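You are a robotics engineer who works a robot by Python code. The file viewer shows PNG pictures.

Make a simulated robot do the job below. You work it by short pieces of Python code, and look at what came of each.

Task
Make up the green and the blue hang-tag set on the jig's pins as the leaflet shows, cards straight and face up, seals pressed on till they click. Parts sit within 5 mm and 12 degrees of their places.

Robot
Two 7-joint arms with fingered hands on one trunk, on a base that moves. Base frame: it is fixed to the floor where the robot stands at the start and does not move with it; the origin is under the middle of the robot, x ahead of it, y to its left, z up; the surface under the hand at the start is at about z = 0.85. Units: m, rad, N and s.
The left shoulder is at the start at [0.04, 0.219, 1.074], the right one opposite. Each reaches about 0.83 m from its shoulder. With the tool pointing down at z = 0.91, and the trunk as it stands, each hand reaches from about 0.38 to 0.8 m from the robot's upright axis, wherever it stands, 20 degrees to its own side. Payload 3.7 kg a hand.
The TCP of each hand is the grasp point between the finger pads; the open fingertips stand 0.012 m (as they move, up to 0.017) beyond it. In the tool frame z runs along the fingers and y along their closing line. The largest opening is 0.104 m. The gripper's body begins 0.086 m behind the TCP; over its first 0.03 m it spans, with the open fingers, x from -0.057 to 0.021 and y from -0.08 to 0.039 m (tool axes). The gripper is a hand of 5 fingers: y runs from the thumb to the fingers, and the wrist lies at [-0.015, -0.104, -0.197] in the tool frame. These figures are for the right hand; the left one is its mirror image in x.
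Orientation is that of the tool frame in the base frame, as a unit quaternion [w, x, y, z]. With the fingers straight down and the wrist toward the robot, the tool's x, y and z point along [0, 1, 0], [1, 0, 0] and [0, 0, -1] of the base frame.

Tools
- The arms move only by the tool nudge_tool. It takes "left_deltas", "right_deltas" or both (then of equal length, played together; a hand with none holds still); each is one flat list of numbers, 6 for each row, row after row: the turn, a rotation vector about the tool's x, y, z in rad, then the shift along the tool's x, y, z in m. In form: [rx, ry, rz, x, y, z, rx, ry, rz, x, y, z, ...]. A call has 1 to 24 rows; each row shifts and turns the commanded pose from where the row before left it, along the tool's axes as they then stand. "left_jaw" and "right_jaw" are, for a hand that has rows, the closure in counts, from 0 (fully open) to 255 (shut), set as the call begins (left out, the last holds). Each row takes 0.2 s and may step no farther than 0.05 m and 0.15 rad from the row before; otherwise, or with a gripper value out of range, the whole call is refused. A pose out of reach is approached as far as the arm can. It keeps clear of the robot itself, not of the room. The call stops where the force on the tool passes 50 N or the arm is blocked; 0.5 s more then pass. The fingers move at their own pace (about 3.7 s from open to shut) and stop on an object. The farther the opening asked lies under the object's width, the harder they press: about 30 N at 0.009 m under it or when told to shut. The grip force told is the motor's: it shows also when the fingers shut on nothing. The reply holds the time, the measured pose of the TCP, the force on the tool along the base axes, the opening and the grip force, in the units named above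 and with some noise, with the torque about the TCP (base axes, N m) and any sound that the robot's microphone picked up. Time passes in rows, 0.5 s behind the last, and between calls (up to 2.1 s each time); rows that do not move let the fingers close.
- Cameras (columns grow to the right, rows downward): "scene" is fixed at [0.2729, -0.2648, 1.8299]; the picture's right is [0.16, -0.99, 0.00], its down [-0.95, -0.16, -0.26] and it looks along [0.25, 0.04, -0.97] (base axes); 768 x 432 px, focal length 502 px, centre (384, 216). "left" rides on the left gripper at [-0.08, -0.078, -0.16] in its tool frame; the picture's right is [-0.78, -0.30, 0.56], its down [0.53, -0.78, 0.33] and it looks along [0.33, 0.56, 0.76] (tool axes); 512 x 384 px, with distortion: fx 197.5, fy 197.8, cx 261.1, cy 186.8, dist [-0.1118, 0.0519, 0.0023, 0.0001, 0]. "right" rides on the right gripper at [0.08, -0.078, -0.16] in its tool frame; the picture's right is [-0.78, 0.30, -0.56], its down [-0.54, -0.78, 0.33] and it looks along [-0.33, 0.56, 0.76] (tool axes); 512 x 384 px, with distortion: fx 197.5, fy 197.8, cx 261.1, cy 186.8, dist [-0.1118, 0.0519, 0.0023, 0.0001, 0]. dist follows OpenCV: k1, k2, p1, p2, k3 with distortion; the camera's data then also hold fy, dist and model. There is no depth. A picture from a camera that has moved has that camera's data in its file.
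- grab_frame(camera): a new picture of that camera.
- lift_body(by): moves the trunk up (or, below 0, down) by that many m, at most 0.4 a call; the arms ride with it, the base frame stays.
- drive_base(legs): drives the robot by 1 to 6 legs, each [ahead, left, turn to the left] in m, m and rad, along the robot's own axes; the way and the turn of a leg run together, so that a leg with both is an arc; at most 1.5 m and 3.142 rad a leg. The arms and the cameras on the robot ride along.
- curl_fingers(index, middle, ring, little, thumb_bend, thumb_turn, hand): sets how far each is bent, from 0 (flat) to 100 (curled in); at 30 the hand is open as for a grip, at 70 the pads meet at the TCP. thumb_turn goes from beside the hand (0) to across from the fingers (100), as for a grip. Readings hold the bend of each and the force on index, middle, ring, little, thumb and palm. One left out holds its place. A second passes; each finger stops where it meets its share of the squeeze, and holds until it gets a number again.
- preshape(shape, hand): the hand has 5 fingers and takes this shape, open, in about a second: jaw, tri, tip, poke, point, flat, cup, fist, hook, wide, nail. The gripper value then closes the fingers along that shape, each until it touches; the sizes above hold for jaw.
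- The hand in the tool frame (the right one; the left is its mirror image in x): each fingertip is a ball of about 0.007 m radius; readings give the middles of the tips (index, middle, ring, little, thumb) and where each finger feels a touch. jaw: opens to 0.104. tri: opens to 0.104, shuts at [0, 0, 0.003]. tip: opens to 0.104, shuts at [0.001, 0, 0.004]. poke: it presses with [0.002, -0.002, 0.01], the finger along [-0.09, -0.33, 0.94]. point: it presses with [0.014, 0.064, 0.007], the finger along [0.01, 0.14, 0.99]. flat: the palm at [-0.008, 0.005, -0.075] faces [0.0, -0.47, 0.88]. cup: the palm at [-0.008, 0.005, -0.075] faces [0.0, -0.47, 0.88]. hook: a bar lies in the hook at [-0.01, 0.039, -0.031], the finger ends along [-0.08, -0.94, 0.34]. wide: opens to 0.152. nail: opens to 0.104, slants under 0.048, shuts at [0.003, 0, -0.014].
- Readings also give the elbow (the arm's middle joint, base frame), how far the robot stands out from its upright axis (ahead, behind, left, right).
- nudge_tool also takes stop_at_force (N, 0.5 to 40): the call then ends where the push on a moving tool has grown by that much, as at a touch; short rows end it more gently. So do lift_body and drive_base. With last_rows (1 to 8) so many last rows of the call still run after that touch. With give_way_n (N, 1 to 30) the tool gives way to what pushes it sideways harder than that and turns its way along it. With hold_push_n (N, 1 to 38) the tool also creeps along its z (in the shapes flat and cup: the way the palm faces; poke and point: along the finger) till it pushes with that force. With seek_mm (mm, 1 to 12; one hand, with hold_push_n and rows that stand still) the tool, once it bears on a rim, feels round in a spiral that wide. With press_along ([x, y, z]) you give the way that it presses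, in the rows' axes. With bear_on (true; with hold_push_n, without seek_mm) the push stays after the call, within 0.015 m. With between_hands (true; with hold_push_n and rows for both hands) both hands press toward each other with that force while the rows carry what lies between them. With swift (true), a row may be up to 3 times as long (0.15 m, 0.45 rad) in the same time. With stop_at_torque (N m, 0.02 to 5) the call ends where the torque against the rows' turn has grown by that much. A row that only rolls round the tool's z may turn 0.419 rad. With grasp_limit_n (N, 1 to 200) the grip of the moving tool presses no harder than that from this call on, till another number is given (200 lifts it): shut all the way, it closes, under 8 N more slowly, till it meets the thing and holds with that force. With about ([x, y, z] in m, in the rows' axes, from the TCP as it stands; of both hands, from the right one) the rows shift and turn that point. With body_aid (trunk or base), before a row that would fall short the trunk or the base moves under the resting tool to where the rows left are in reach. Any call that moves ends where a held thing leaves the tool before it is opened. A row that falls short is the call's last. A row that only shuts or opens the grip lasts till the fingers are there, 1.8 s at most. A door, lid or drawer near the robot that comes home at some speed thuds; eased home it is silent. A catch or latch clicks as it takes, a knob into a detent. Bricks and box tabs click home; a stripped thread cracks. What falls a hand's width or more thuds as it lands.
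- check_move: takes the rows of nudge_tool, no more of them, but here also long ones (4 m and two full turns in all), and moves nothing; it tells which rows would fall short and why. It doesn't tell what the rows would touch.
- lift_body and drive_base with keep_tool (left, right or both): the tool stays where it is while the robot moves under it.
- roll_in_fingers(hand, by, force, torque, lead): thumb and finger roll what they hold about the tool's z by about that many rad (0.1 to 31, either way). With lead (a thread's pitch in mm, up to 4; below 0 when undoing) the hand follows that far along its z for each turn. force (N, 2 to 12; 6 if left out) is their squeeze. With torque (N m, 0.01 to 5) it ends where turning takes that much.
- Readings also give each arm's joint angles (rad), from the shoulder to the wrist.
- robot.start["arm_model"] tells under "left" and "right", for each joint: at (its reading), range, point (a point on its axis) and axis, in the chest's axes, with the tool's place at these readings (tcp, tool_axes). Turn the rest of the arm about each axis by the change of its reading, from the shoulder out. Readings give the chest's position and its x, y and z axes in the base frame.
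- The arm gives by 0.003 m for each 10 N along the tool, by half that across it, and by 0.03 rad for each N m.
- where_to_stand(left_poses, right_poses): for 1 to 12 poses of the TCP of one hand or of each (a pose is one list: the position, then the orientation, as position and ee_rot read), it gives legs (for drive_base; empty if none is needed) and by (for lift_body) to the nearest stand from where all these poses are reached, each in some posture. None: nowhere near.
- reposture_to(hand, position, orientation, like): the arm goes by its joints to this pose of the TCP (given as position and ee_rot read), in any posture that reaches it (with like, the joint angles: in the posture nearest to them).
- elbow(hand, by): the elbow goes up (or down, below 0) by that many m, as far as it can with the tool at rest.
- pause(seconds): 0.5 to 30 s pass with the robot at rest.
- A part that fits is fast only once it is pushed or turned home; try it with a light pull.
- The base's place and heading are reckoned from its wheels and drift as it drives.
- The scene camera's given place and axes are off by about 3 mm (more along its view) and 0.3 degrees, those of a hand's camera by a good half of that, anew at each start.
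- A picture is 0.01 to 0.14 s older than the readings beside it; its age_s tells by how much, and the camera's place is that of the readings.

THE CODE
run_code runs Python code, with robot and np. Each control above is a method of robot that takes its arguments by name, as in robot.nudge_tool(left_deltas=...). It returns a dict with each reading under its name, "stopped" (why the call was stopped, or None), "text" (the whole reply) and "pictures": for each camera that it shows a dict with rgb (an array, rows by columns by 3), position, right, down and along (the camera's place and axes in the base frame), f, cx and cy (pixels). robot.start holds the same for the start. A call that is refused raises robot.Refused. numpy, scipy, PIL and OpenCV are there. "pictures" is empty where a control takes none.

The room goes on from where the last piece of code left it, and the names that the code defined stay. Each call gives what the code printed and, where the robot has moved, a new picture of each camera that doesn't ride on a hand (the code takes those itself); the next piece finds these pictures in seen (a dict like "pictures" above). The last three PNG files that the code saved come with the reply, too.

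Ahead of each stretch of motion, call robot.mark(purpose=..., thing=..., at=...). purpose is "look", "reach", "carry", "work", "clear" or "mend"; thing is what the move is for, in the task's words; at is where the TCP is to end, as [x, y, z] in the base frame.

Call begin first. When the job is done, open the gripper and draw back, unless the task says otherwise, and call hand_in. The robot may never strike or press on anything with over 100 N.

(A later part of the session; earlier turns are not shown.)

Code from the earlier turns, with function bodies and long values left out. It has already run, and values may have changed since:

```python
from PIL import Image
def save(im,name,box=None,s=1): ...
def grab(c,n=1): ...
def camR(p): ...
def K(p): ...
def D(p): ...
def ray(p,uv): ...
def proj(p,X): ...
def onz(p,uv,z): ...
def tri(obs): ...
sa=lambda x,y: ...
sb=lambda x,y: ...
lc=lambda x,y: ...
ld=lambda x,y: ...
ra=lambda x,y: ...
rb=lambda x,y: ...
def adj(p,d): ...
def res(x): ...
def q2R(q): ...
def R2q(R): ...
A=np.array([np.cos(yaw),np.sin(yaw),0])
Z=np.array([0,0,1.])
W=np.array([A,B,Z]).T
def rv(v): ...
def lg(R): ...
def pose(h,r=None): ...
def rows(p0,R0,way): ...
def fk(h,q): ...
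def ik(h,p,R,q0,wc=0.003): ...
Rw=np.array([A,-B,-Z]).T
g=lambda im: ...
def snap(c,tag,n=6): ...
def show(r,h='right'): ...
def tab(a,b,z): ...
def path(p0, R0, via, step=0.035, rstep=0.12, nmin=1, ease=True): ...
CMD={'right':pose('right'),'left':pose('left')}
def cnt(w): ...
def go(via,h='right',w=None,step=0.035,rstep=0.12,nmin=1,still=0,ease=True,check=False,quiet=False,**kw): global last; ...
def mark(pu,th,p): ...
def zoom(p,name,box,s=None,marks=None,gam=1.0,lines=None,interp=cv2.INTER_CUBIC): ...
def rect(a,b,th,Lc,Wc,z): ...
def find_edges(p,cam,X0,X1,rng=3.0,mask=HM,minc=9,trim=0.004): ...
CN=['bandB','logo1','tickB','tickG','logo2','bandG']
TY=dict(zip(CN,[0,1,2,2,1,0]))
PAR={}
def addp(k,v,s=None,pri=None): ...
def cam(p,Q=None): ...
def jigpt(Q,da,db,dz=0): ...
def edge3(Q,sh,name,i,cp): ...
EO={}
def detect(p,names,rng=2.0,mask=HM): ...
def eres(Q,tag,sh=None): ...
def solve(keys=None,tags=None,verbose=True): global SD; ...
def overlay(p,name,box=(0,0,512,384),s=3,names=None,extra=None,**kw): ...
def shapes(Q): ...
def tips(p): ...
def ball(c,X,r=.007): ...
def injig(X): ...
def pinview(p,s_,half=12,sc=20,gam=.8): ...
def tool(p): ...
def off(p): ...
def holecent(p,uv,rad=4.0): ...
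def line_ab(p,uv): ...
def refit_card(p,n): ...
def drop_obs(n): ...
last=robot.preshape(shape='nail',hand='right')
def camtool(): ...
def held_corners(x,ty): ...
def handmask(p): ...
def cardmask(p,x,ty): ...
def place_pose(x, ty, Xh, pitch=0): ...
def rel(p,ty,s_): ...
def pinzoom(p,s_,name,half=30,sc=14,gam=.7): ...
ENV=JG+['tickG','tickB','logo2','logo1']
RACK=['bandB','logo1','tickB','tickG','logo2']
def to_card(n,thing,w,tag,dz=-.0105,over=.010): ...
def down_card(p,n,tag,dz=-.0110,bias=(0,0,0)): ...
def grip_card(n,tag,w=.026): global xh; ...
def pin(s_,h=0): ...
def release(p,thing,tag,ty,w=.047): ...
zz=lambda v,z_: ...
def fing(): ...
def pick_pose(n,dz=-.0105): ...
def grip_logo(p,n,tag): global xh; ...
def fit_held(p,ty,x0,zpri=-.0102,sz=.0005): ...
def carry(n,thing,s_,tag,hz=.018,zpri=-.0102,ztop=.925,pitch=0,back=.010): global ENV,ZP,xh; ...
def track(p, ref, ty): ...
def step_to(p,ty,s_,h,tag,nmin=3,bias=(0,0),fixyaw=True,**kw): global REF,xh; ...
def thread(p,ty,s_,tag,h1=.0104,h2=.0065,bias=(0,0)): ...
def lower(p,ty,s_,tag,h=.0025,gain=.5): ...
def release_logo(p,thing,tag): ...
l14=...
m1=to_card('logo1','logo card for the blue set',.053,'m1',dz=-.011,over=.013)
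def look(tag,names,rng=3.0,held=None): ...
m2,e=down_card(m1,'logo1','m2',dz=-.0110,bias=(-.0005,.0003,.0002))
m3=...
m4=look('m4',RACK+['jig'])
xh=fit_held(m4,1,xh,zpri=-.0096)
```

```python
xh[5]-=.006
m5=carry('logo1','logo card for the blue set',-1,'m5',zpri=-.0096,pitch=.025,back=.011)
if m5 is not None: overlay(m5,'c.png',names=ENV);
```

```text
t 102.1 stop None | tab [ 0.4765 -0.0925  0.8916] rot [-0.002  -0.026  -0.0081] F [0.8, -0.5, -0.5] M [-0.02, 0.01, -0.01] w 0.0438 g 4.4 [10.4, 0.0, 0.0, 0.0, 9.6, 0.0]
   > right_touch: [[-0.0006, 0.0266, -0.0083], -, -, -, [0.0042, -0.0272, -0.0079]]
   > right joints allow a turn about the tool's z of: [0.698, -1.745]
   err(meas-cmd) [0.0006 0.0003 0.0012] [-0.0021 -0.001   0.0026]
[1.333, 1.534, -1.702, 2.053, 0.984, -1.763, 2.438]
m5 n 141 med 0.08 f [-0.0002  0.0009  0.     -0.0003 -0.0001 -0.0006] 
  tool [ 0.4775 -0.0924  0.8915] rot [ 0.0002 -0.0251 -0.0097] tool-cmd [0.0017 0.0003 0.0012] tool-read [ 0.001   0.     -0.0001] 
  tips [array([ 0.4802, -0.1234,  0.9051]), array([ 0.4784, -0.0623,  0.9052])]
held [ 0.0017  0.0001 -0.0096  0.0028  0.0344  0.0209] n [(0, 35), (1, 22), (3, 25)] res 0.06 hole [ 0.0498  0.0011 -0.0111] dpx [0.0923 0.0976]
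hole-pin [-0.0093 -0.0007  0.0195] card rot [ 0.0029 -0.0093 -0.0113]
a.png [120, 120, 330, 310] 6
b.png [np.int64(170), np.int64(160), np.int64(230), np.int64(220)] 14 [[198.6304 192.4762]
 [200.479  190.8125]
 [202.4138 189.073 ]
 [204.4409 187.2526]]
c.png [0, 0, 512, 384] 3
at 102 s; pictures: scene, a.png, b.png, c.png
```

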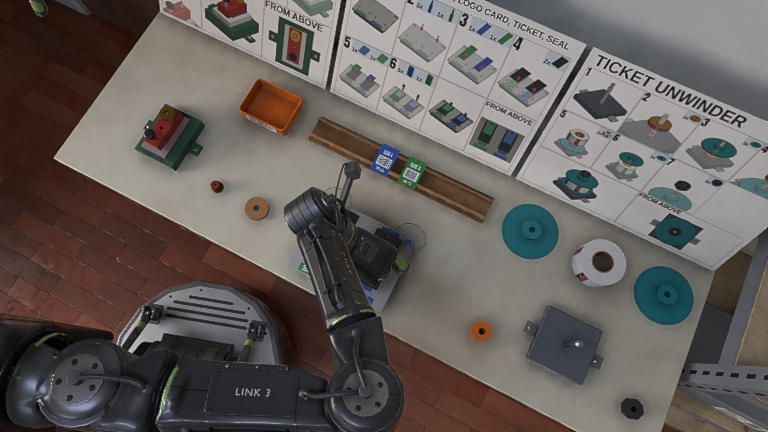

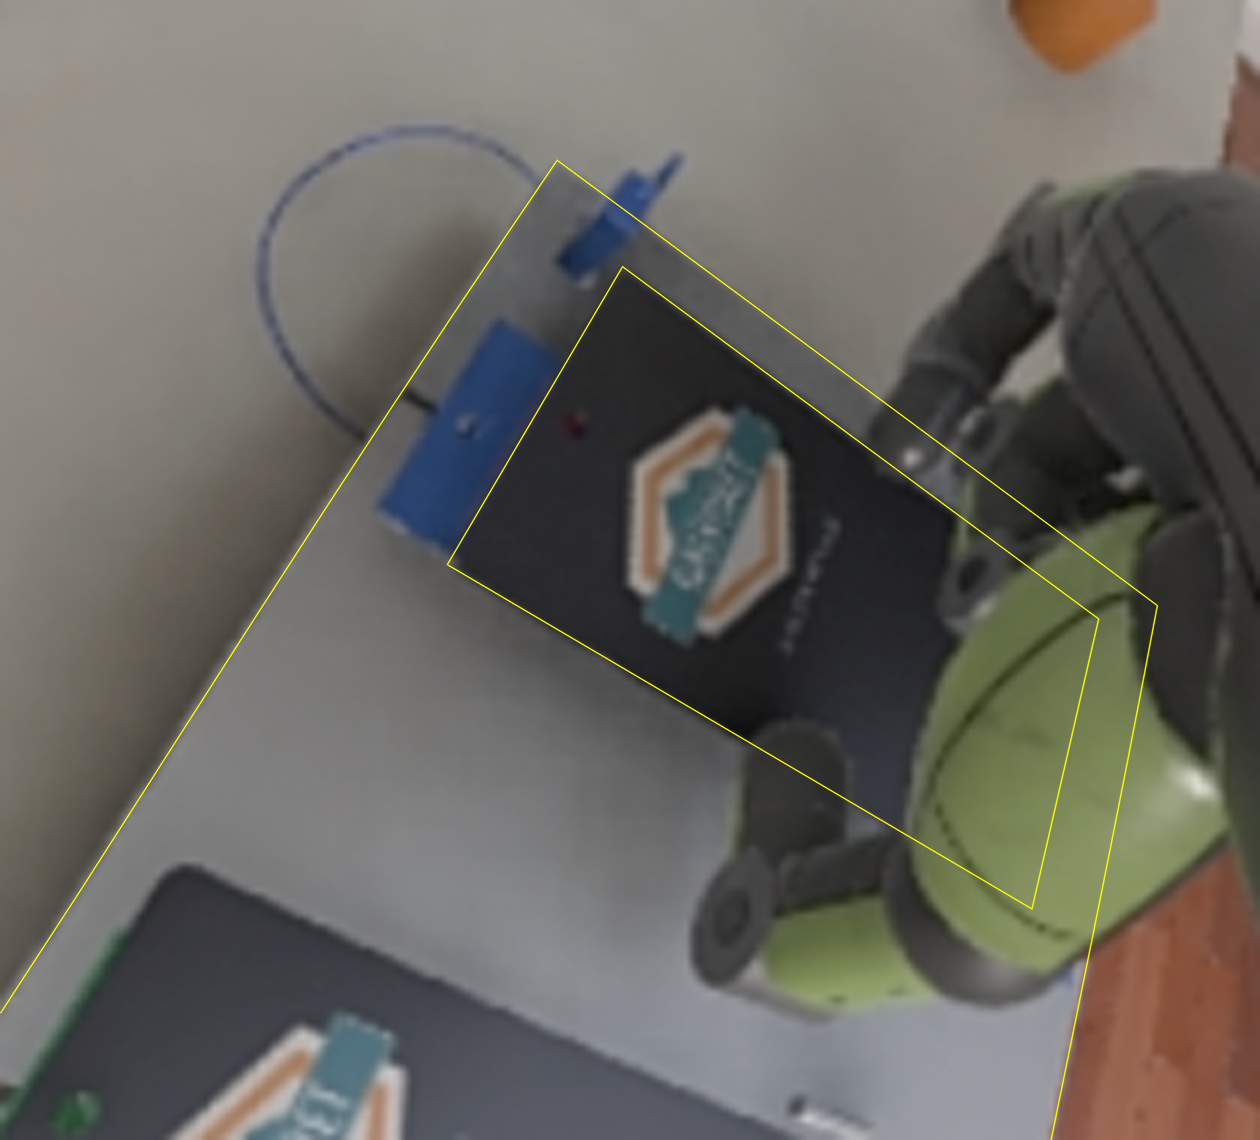

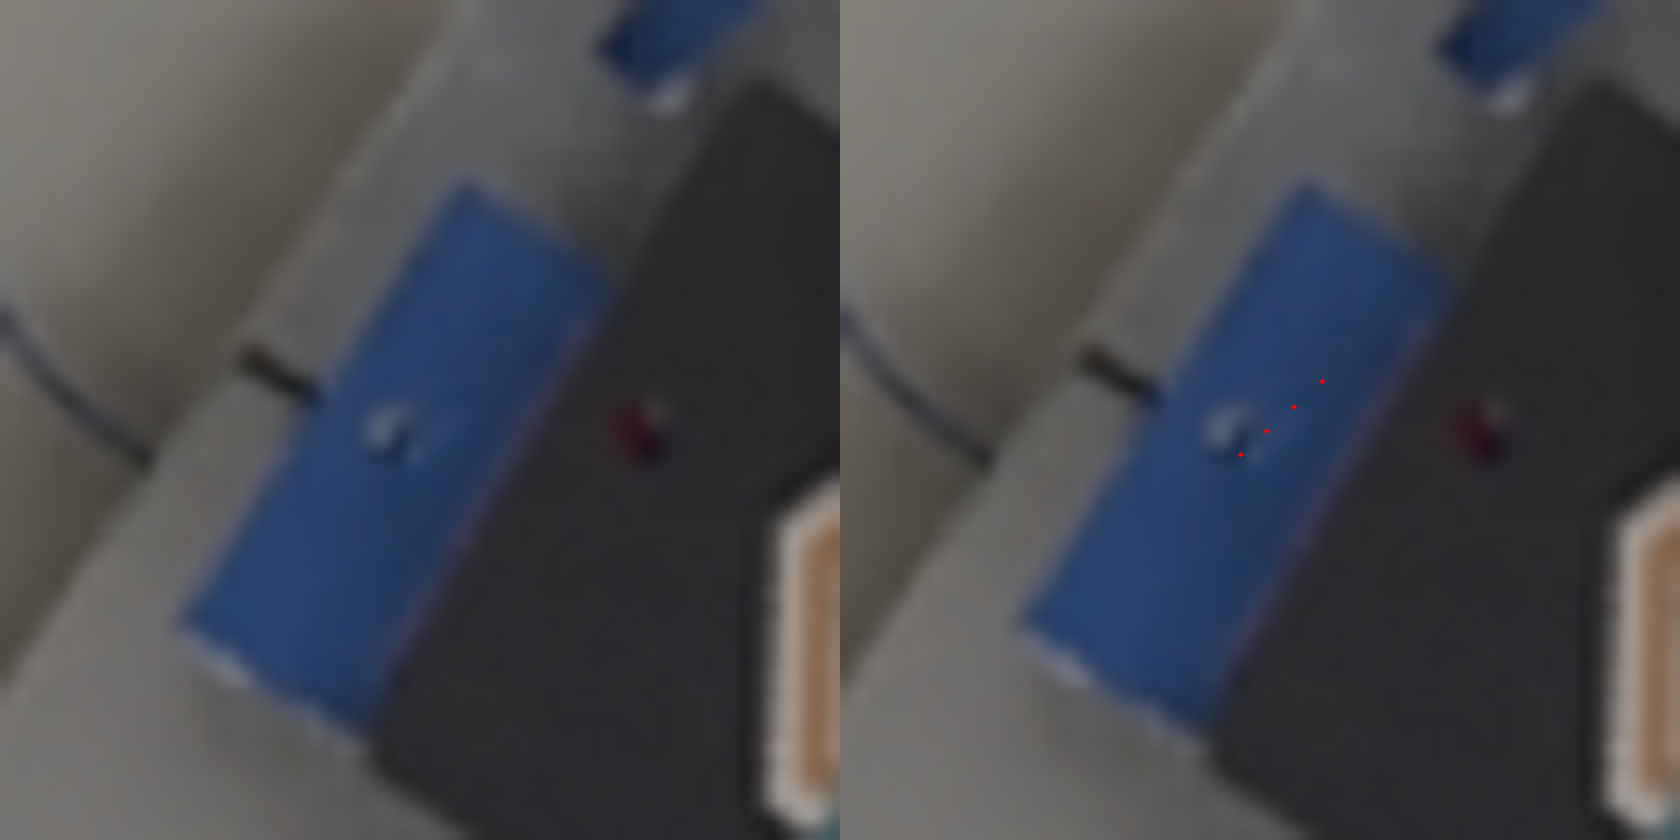

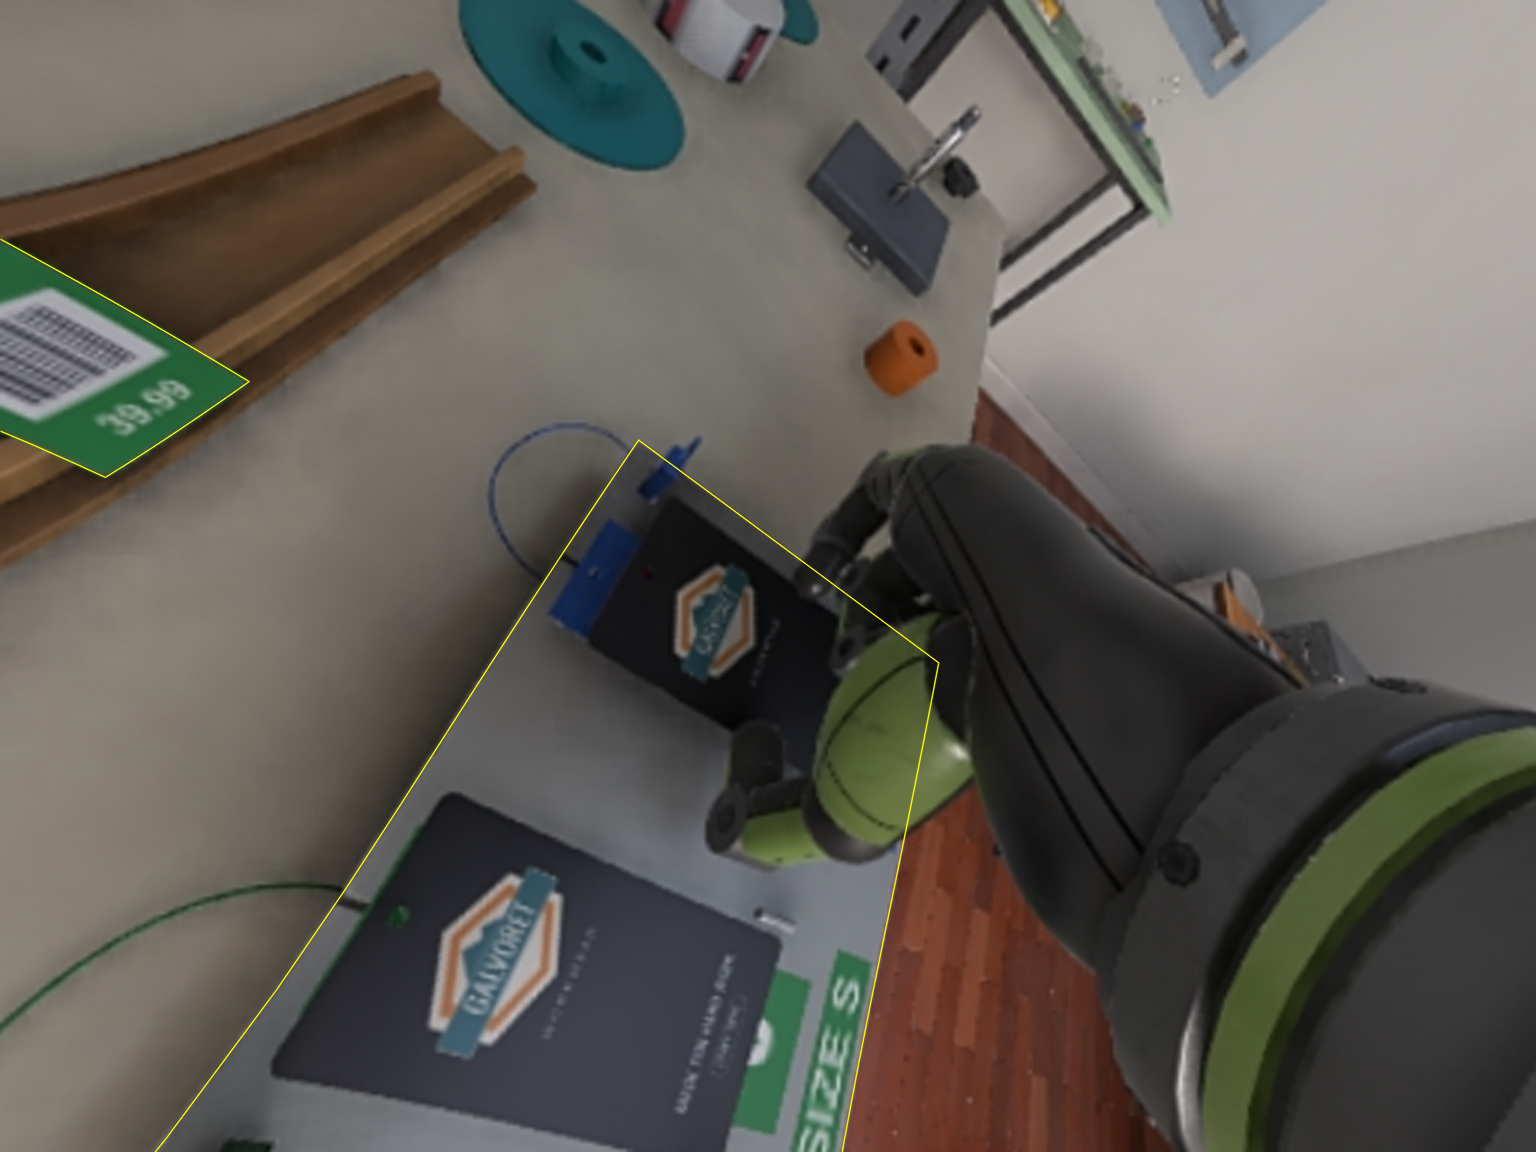

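```python
PL={}
def _sh(Q):
    o={c:rect(*Q[c],*Q['dim%d'%TY[c]],Q['zc'][0]) for c in CN}
    j=Q['jig']; o['jig']=rect(*j,Q['zj'][0]); l=Q['lab']
    for n,s_ in (('labS',1),('labL',-1)):
        c=W.T@jigpt(Q,l[0],s_*l[1]); o[n]=rect(c[0],c[1],j[2],l[2],l[3],c[2])
    for n,(ty,h) in PL.items(): o[n]=rect(*Q[n],*Q['dim%d'%ty],Q['zj'][0]+h)
    return o
def add_placed(n,ty,s_,h):
    c=W.T@(pin(s_)-(PAR['dim%d'%ty][0]/2-.0058)*A); addp(n,[c[0],c[1],PAR['jig'][2]],[.003,.003,.05]); PL[n]=(ty,h)
def report(n,s_):
    ty,h=PL[n]; c=PAR[n]; hole=tab(c[0],c[1],PAR['zj'][0])+rv(c[2]*Z)@A*(PAR['dim%d'%ty][0]/2-.0058)
    print(n,'hole-pin mm',(W.T@(hole-pin(s_)))[:2]*1e3,'yaw deg',round(np.degrees(c[2]-PAR['jig'][2]),2))
add_placed('Glogo',1,1,.001)
PAR['f_l14']=np.array([-.001,-.001,0,0,0,0.])
for r_ in (3,2,1.5):
    detect(m5,ENV+['Glogo'],r_,cardmask(m5,xh,1)); detect(l14,['jig','tickB','tickG','logo1','Glogo'],r_,handmask(l14))
    solve(['Glogo','f_m5','f_l14'],['m5','l14'])
report('Glogo',1); print(PAR['f_m5'],PAR['f_l14']); ENV=ENV+['Glogo']
pinzoom(l14,1,'c.png',half=15,sc=24)
m6=step_to(m5,1,-1,.0125,'m6')
```

```text
{'m5': (347, 0.2), 'l14': (450, 0.09)}
{'m5': (346, 0.18), 'l14': (497, 0.09)}
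{'m5': (346, 0.18), 'l14': (517, 0.09)}
Glogo hole-pin mm [ 0.0204 -0.6451] yaw deg -0.5
[-0.0002  0.0011  0.0001  0.0003 -0.0004  0.    ] [-0.0005 -0.0014 -0.001   0.0011 -0.0012  0.0001]
c.png [np.int64(199), np.int64(177), np.int64(229), np.int64(207)] 24 [[212.0125 194.0733]
 [214.2557 192.4094]
 [216.6062 190.6674]
 [219.0713 188.842 ]]
hole-pin [-0.0093 -0.0006  0.0194] card rot [ 0.0024 -0.0101 -0.0113]
t 103.2 stop None | tab [ 0.4853 -0.0915  0.8831] rot [-0.     -0.0263 -0.0183] F [-0.3, 0.0, 0.6] M [-0.03, 0.0, 0.02] w 0.0438 g 4.1 [10.3, 0.1, 0.1, 0.0, 9.7, 0.0]
   > right_touch: [[-0.0008, 0.0269, -0.0076], -, -, -, [0.0044, -0.0273, -0.0083]]
   > right joints allow a turn about the tool's z of: [0.698, -1.745]
   err(meas-cmd) [ 0.0002  0.001  -0.0003] [-0.     -0.0013  0.001 ]
m6 n 349 med 0.18 f [-0.0001 -0.0001 -0.      0.0009 -0.0003  0.0007] 
  tool [ 0.4862 -0.0916  0.8842] rot [-0.0005 -0.0241 -0.0185] tool-cmd [0.0011 0.0009 0.0008] tool-read [ 0.0009 -0.      0.0011] 
  tips [array([ 0.4892, -0.1225,  0.8978]), array([ 0.4869, -0.0614,  0.8979])]
track d [ 0.     -0.      0.     -0.0021  0.0019 -0.0004] max px 0.06
hole-pin [-0.0005  0.0007  0.0124] card rot [ 0.0002 -0.0123 -0.002 ]
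b.png [np.int64(182), np.int64(162), np.int64(242), np.int64(222)] 14 [[210.2754 194.2088]
 [212.4133 192.5558]
 [214.6514 190.8268]
 [216.9968 189.0166]]
at 103 s; pictures: scene, c.png, b.png
```

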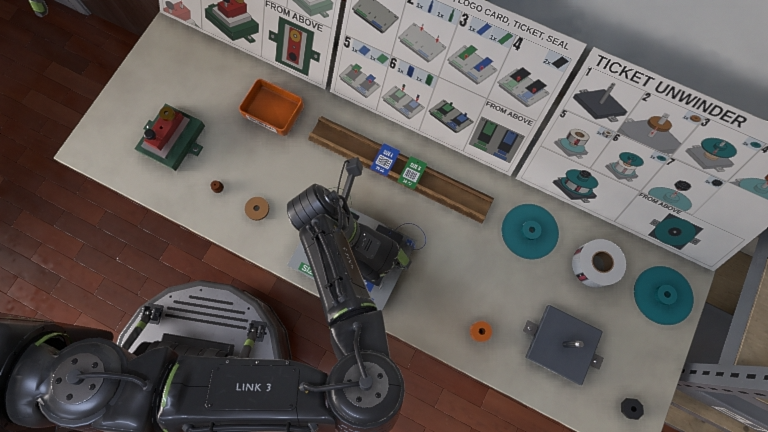

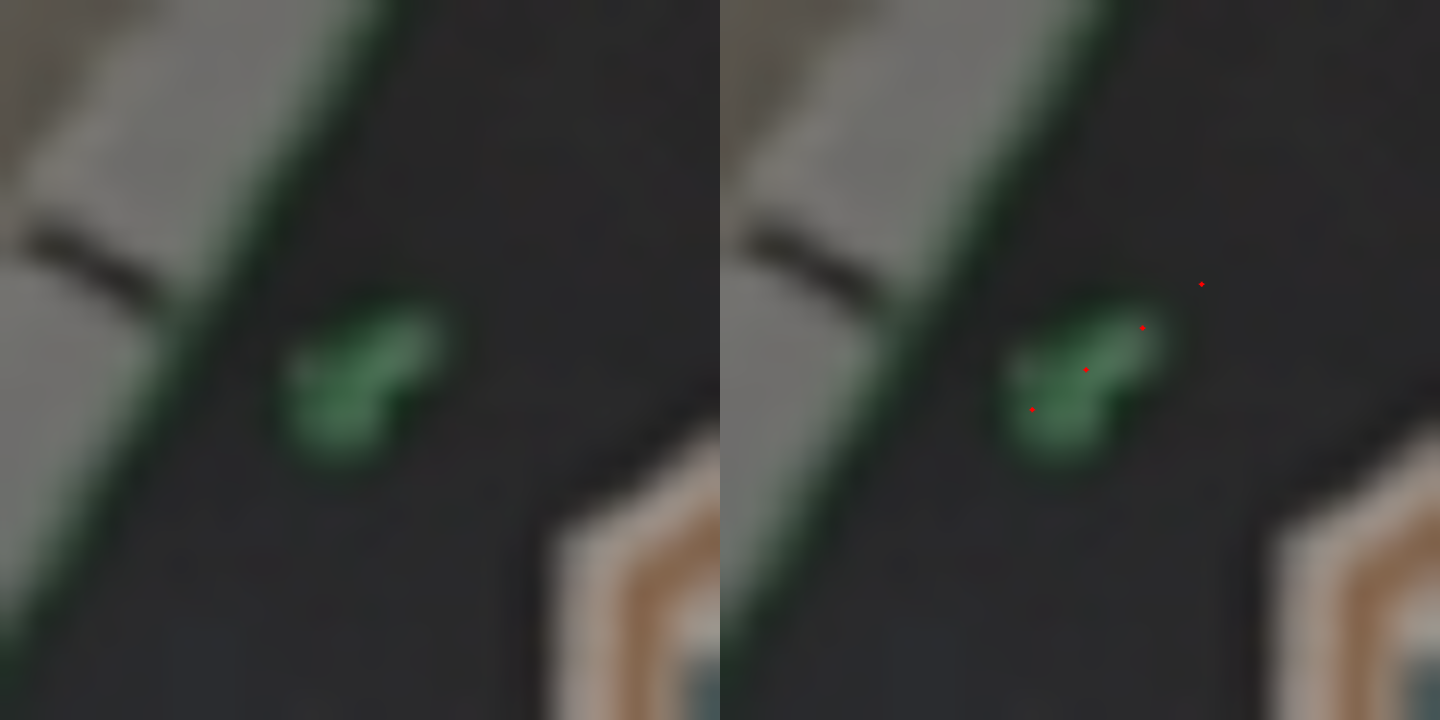

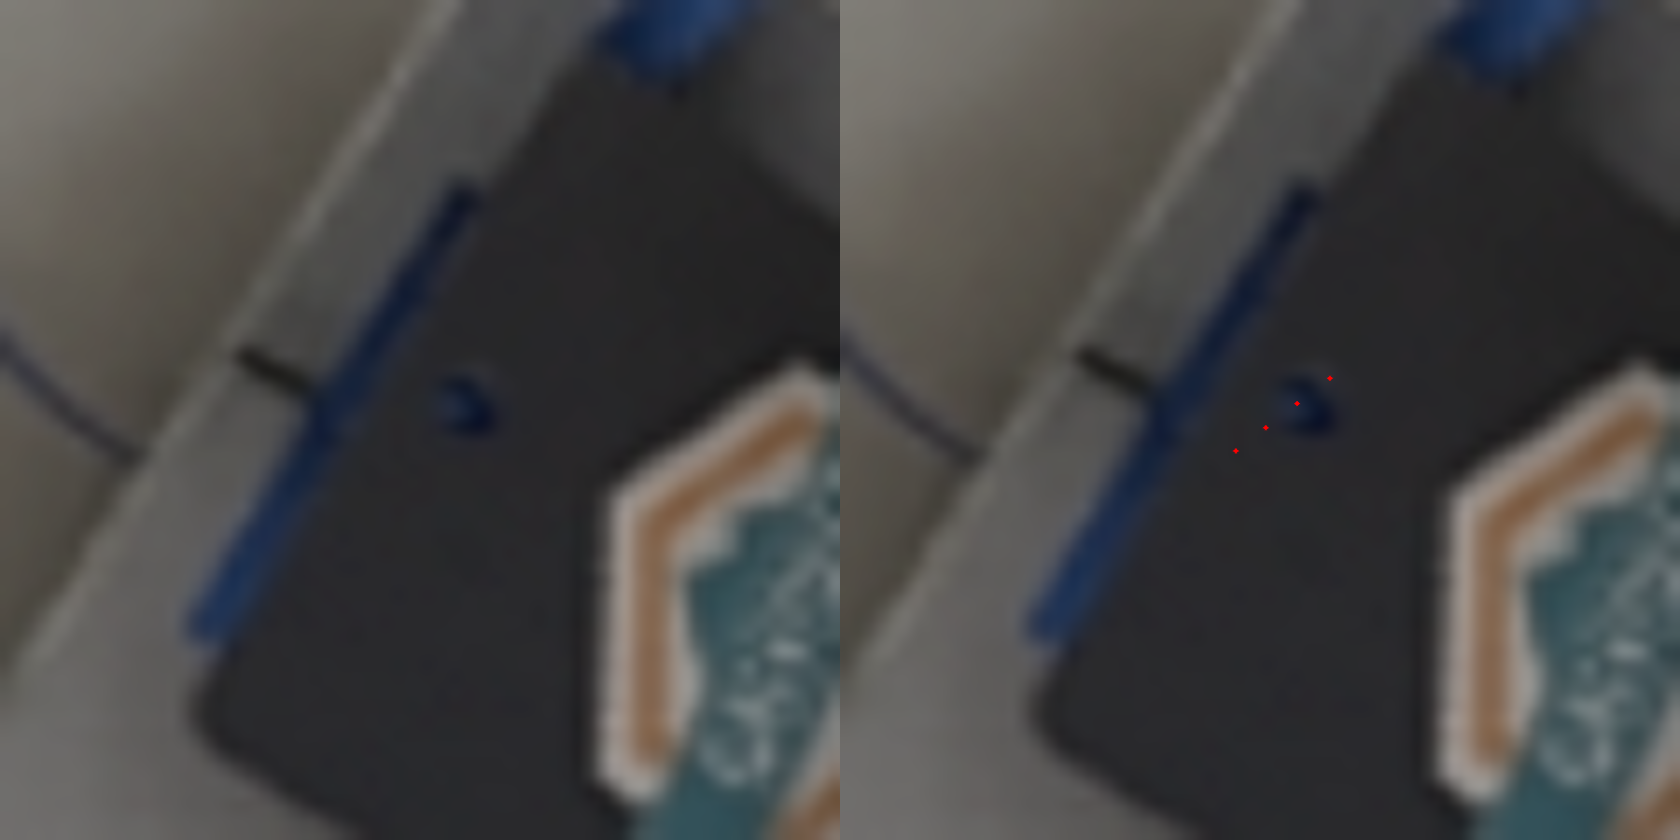

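```python
m7=thread(m6,1,-1,'m7',h1=.0108,h2=.0052,bias=(-.0002,.0002))
```

```text
hole-pin [-0.0005  0.0007  0.0124] card rot [ 0.0002 -0.0123 -0.002 ]
t 104.5 stop None | tab [ 0.4851 -0.0922  0.8769] rot [-0.     -0.0263 -0.0183] F [-0.1, -0.6, 0.4] M [-0.02, 0.04, -0.04] w 0.0438 g 4.5 [10.4, 0.1, 0.1, 0.0, 9.6, 0.1]
   > right_touch: [[-0.001, 0.027, -0.0083], -, -, -, [0.0042, -0.027, -0.0079]]
   > right joints allow a turn about the tool's z of: [0.698, -1.745]
   err(meas-cmd) [-0.0004  0.0008  0.0007] [-0.     -0.0013  0.001 ]
m7 n 330 med 0.19 f [ 0.0011 -0.0005  0.0004  0.0016  0.0002  0.0013] 
  tool [ 0.486  -0.0916  0.8765] rot [ 0.0002 -0.0259 -0.0186] tool-cmd [0.0005 0.0015 0.0003] tool-read [ 0.0009  0.0007 -0.0004] 
  tips [array([ 0.489 , -0.1225,  0.89  ]), array([ 0.4867, -0.0614,  0.8902])]
track d [ 0.     -0.     -0.     -0.0021  0.0024 -0.0004] max px 0.06
hole-pin [-0.0008  0.0007  0.0046] card rot [ 0.001  -0.011  -0.0019]
b.png [np.int64(185), np.int64(159), np.int64(245), np.int64(219)] 14 [[213.4569 191.4163]
 [215.7577 189.6467]
 [218.17   187.793 ]
 [220.7019 185.8494]]
at 105 s; pictures: scene, b.png, a.png
```

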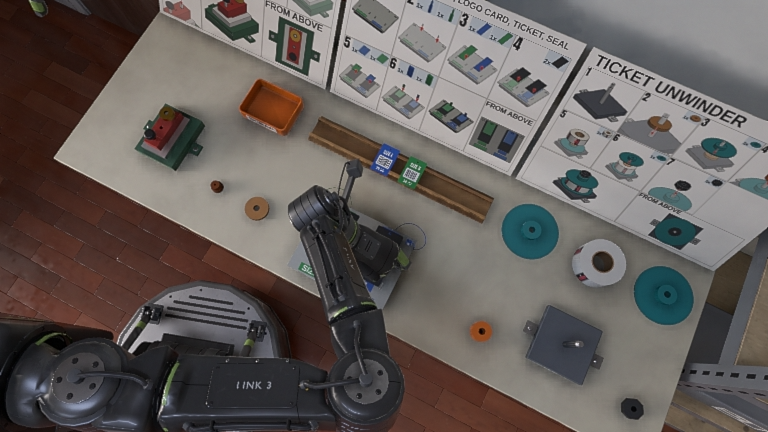

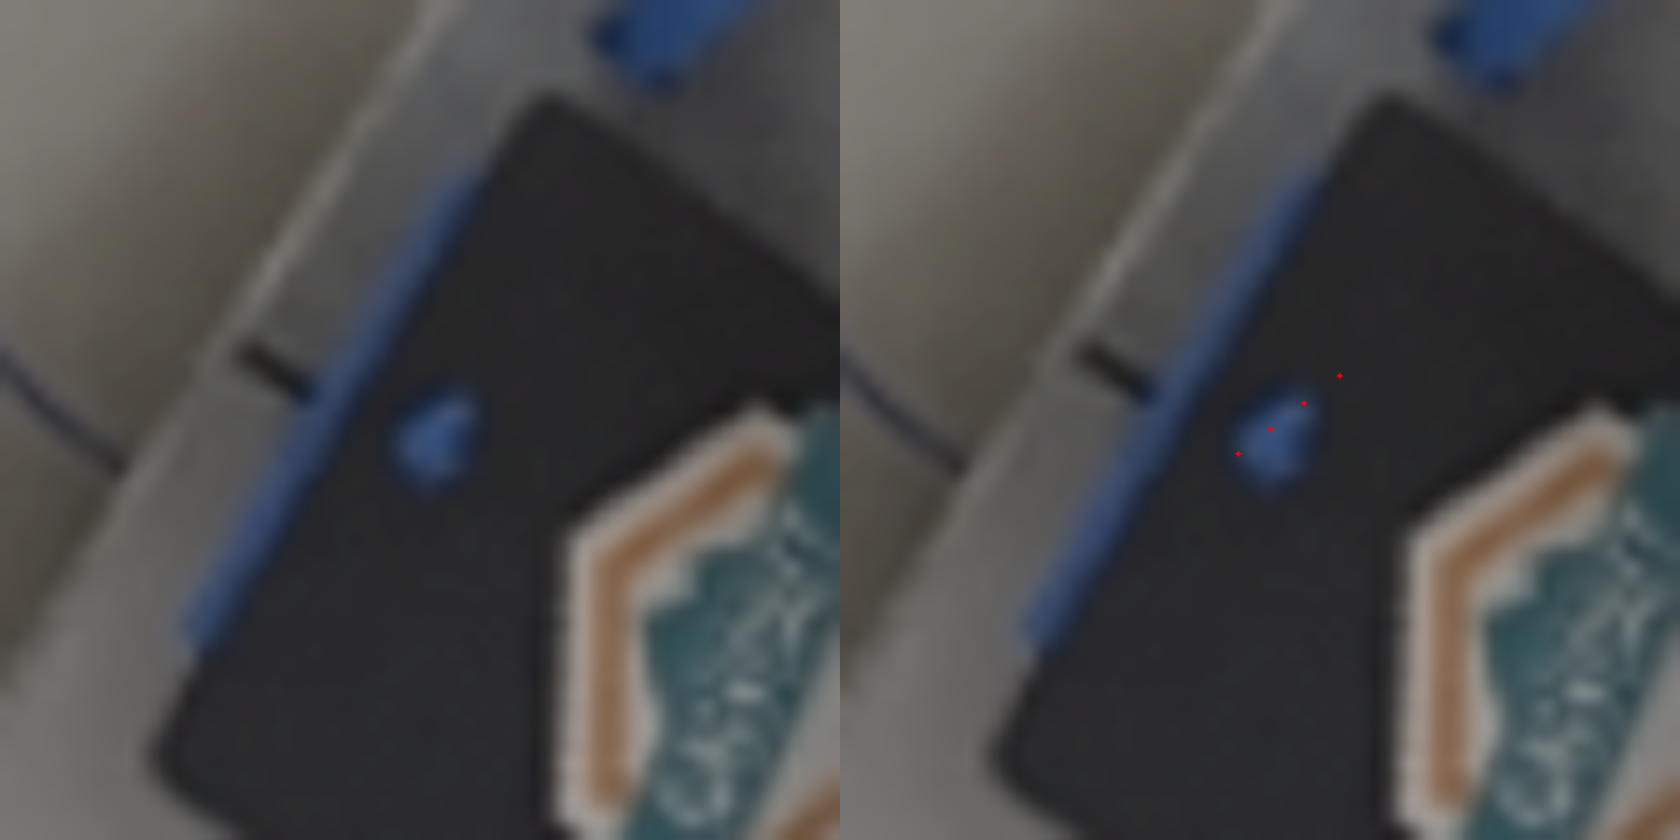

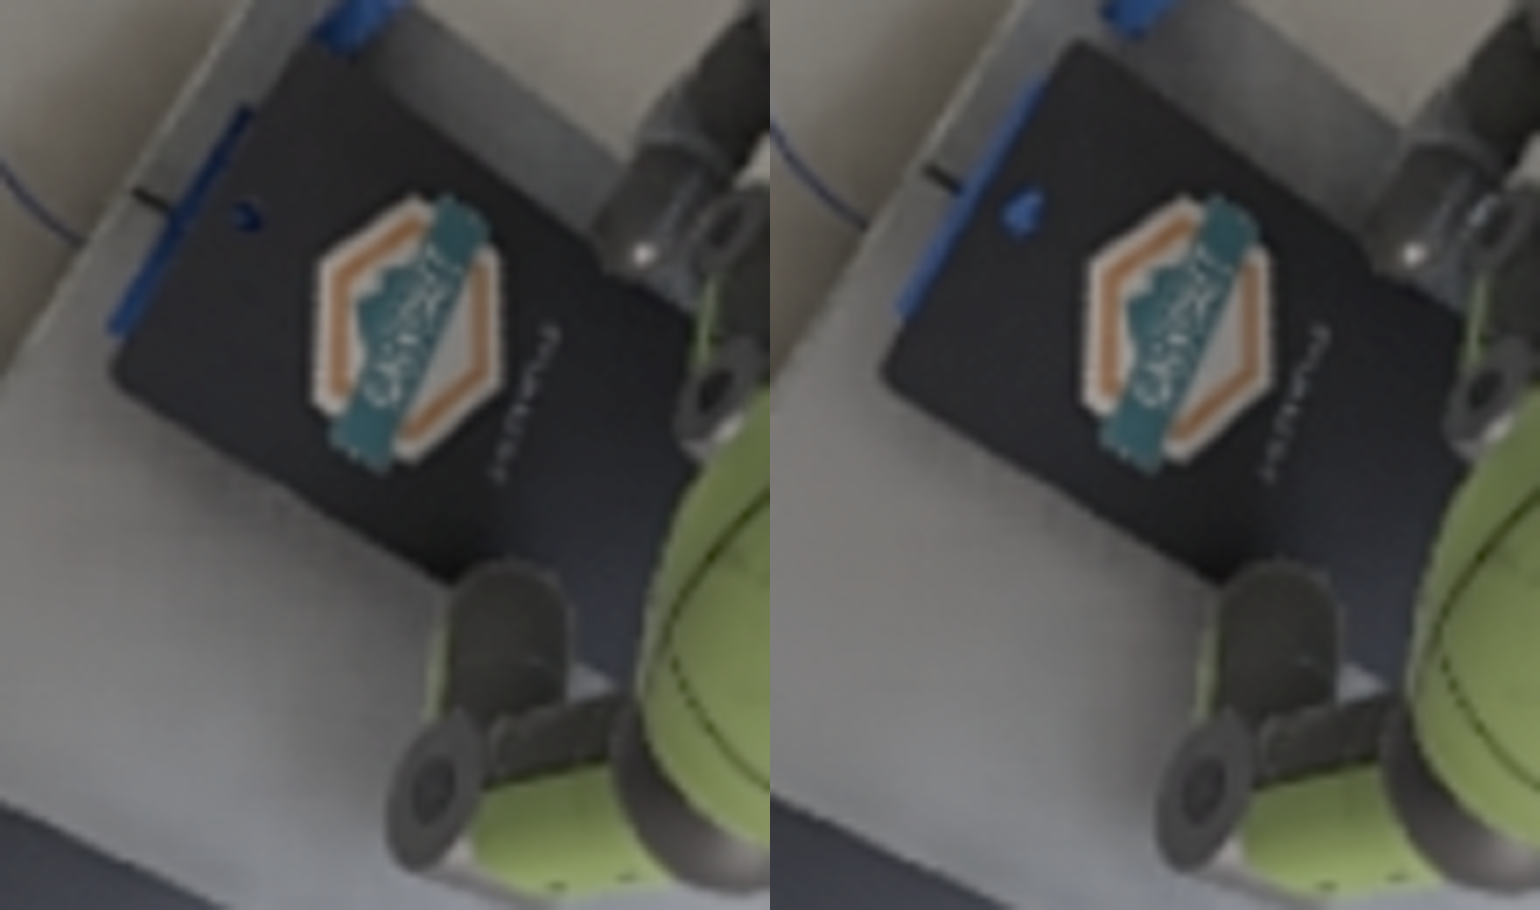

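```python
def release_logo(p,thing,tag):
    mark('clear',thing,CMD['right'][0]+.03*Z)
    go([(CMD['right'][0]+(PAR['zj'][0]-.0012-tool(p)[0][2])*Z,CMD['right'][1])],w=.055,still=2); fing()
    q=look(tag,ENV,held=(xh,1))
    Image.fromarray(np.hstack([zoom(x,None,(180,160,290,290),7,gam=.7) for x in (p,q)])).save('a.png'); return q
m8=release_logo(m7,'logo card for the blue set','m8'); pinzoom(m8,-1,'c.png',half=15,sc=24)
add_placed('Blogo',1,-1,.001)
for r_ in (3,2,1.5):
    detect(m8,ENV+['Blogo'],r_,handmask(m8)); solve(['Blogo','f_m8'],['m8'],verbose=False)
report('Blogo',-1)
```

```text
t 105.6 stop None | tab [ 0.4853 -0.0915  0.8804] rot [-0.     -0.0263 -0.0183] F [-0.3, -0.2, -0.5] M [0.01, 0.0, -0.01] w 0.055 g 0.2 [0.1, 0.1, 0.0, 0.0, 0.0, 0.0]
   > right_mean force: [-0.37, -0.24, -0.04]
   > right joints allow a turn about the tool's z of: [0.698, -1.745]
   err(meas-cmd) [-0.0002  0.0016  0.0001] [-0.     -0.0013  0.001 ]
   w 0.055 [-0.0002  0.0346 -0.0092] [-0.0001 -0.0363 -0.0093] dist 0.0709 [54.0, 93.0, 96.0, 97.0, 38.0, 100.0]
m8 n 342 med 0.19 f [-0.0002  0.0002 -0.0003  0.0008 -0.0006  0.0018] 
  tool [ 0.4866 -0.0914  0.8806] rot [ 0.0016 -0.0243 -0.0187] tool-cmd [0.0012 0.0017 0.0004] tool-read [0.0014 0.0001 0.0002] 
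  tips [array([ 0.4873, -0.126 ,  0.8898]), array([ 0.4861, -0.0551,  0.89  ])]
c.png [np.int64(199), np.int64(176), np.int64(229), np.int64(206)] 24 [[212.3234 193.0829]
 [214.5378 191.3895]
 [216.8576 189.617 ]
 [219.2902 187.7602]]
Blogo hole-pin mm [-1.5854 -0.4776] yaw deg -0.97
at 106 s; pictures: scene, a.png, c.png
```

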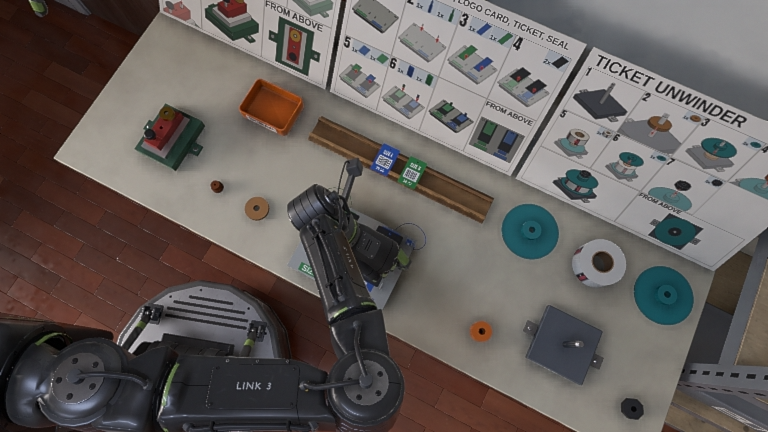

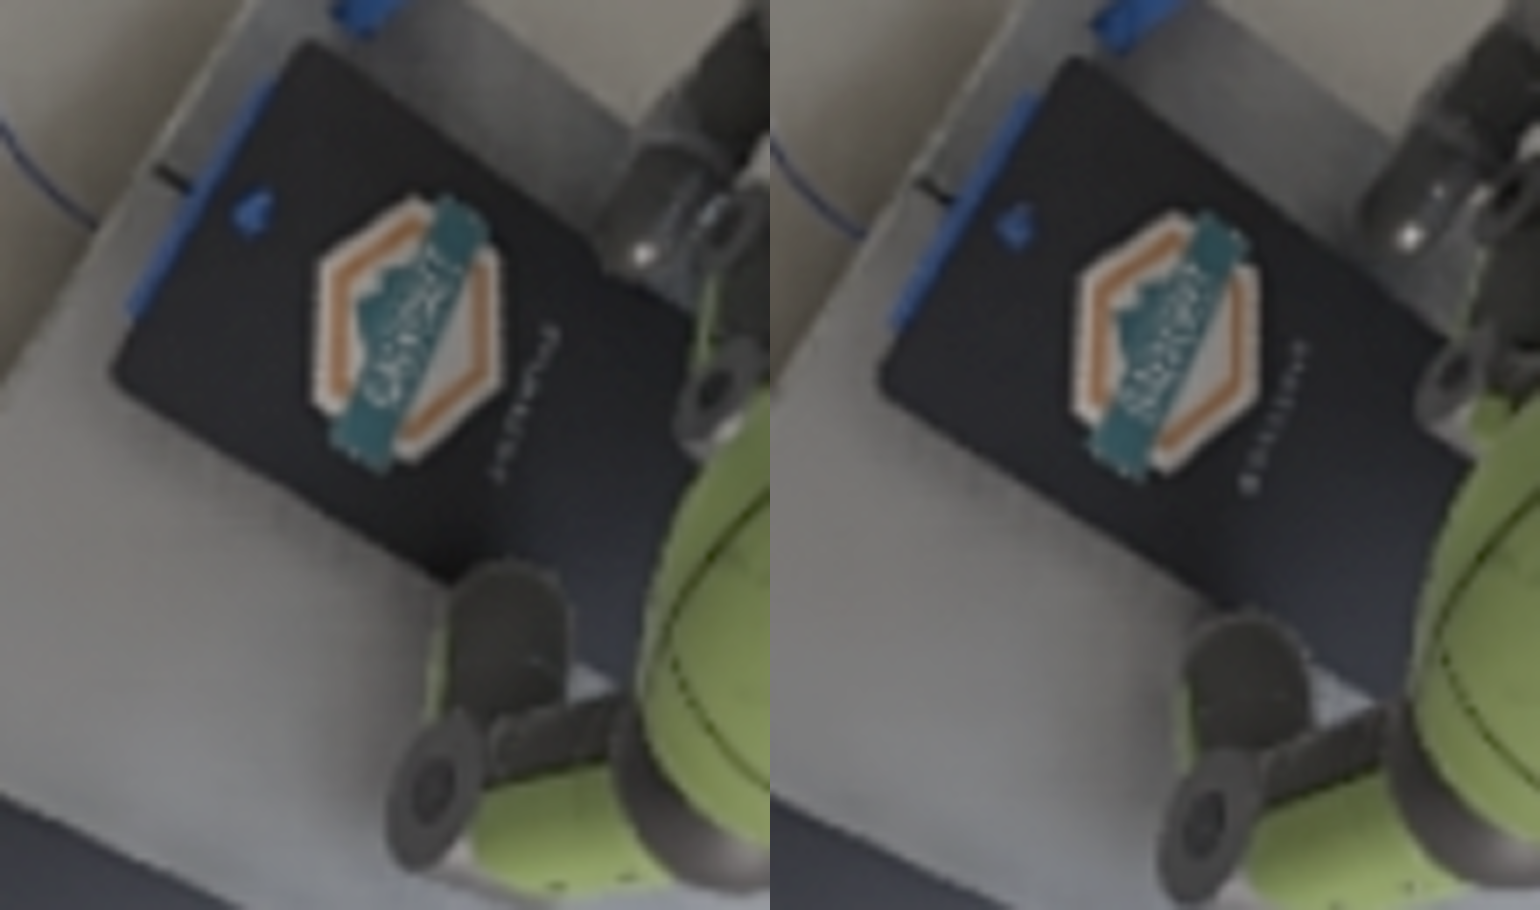

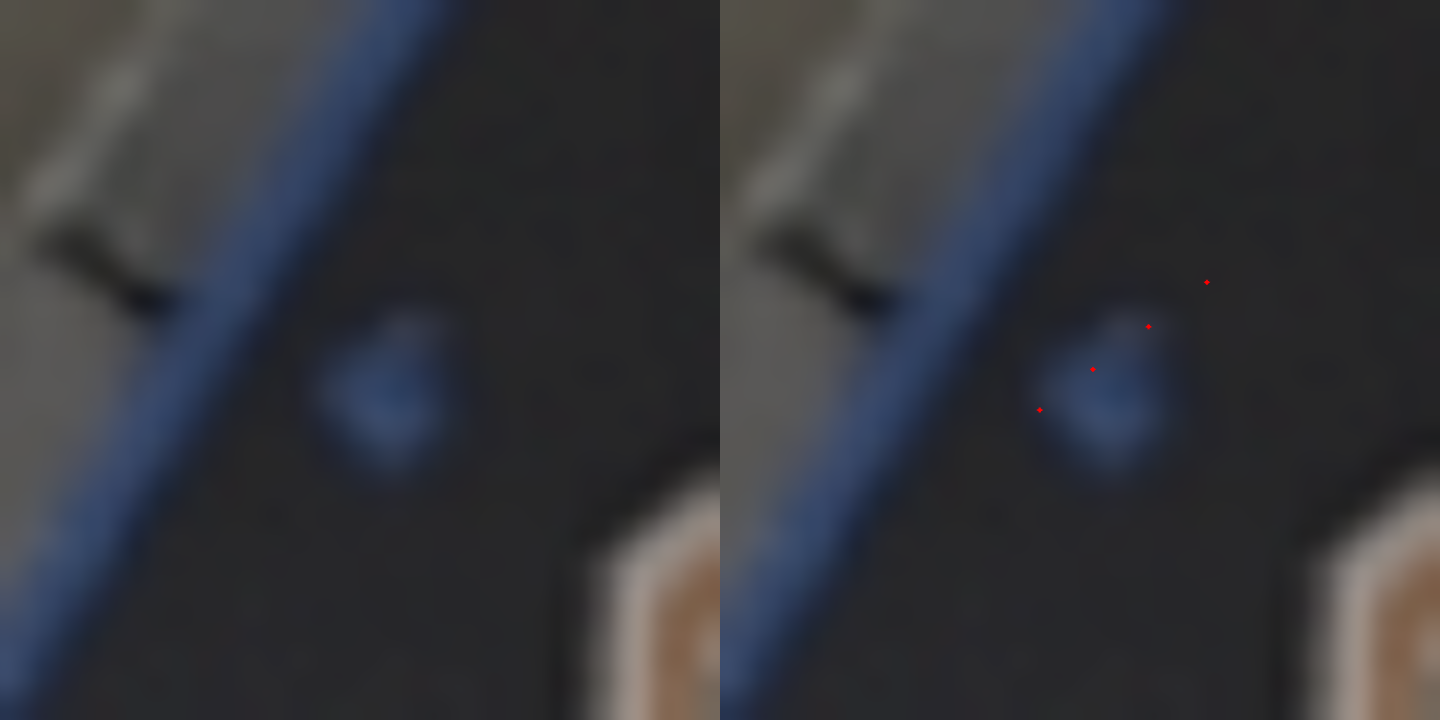

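```python
def to_card(n,thing,w,tag,dz=-.0110,over=.011,first=None):
    tgt,Rc=pick_pose(n,dz); mark('reach',thing,tgt)
    o=tab(.0008,.0008,.0005); e=tgt-o+over*Z
    z=lambda v,zz:np.array([v[0],v[1],zz])
    p_=CMD['right'][0]; d=(e-p_)*np.array([1,1,0])
    via=[(p_+.012*Z,CMD['right'][1]),(z(p_+.12*d,.918),Rw),(z(p_+.55*d,.925),Rw),(z(p_+.95*d,e[2]+.018),Rc),(e,Rc)]
    q=None
    if first:
        go(via[:2],step=.025,quiet=True); via=via[2:]; q=look(first,ENV)
    go(via,w=w,step=.03,grasp_limit_n=200); fing()
    p=look(tag,[k for k in RACK]+['jig']); overlay(p,'a.png',names=RACK+['jig']+list(PL),extra=[ball(cam(p),x) for x in tips(p)]); print(W.T@tgt); return p,q
t1,t0_=to_card('tickG','green ticket',.045,'t1',first='t0')
overlay(t0_,'b.png',(140,130,340,384),5,names=['jig','Blogo','Glogo'],gam=.7);
```

```text
t0 n 515 med 0.13 f [-0.0001 -0.0001 -0.0008  0.001  -0.0014  0.0011] 
  tool [ 0.5099 -0.0902  0.9179] rot [-0.0014  0.0039 -0.0035] tool-cmd [ 0.002   0.0007 -0.0001] tool-read [-0.0003  0.0005 -0.0001] 
  tips [array([ 0.5097, -0.1243,  0.9268]), array([ 0.5096, -0.055 ,  0.9264])]
t 109.2 stop None | tab [ 0.673  -0.0741  0.8656] rot [0.     0.     0.0041] F [-0.1, -1.3, 0.1] M [0.02, -0.01, -0.03] w 0.0442 g 0.2 [0.0, 0.0, 0.0, 0.0, 0.1, 0.0]
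   > right joints allow a turn about the tool's z of: [0.698, -1.571]
   err(meas-cmd) [ 0.0002  0.0012 -0.0005] [-0.     -0.      0.0019]
   w 0.0442 [ 0.0014  0.0291 -0.014 ] [ 0.0001 -0.0304 -0.015 ] dist 0.0595 [62.0, 93.0, 95.0, 96.0, 40.0, 100.0]
t1 n 183 med 0.11 f [ 0.0005 -0.0001 -0.0008 -0.      0.0001 -0.0007] 
  tool [ 0.674  -0.0749  0.8671] rot [-0.0005 -0.0008  0.0047] tool-cmd [0.0011 0.0005 0.001 ] tool-read [ 0.001  -0.0008  0.0015] 
  tips [array([ 0.6752, -0.104 ,  0.8811]), array([ 0.6742, -0.0444,  0.8821])]
a.png [0, 0, 512, 384] 3
[ 0.6736 -0.0745  0.8556]
b.png [140, 130, 340, 384] 5
at 109 s; pictures: scene, a.png, b.png
```

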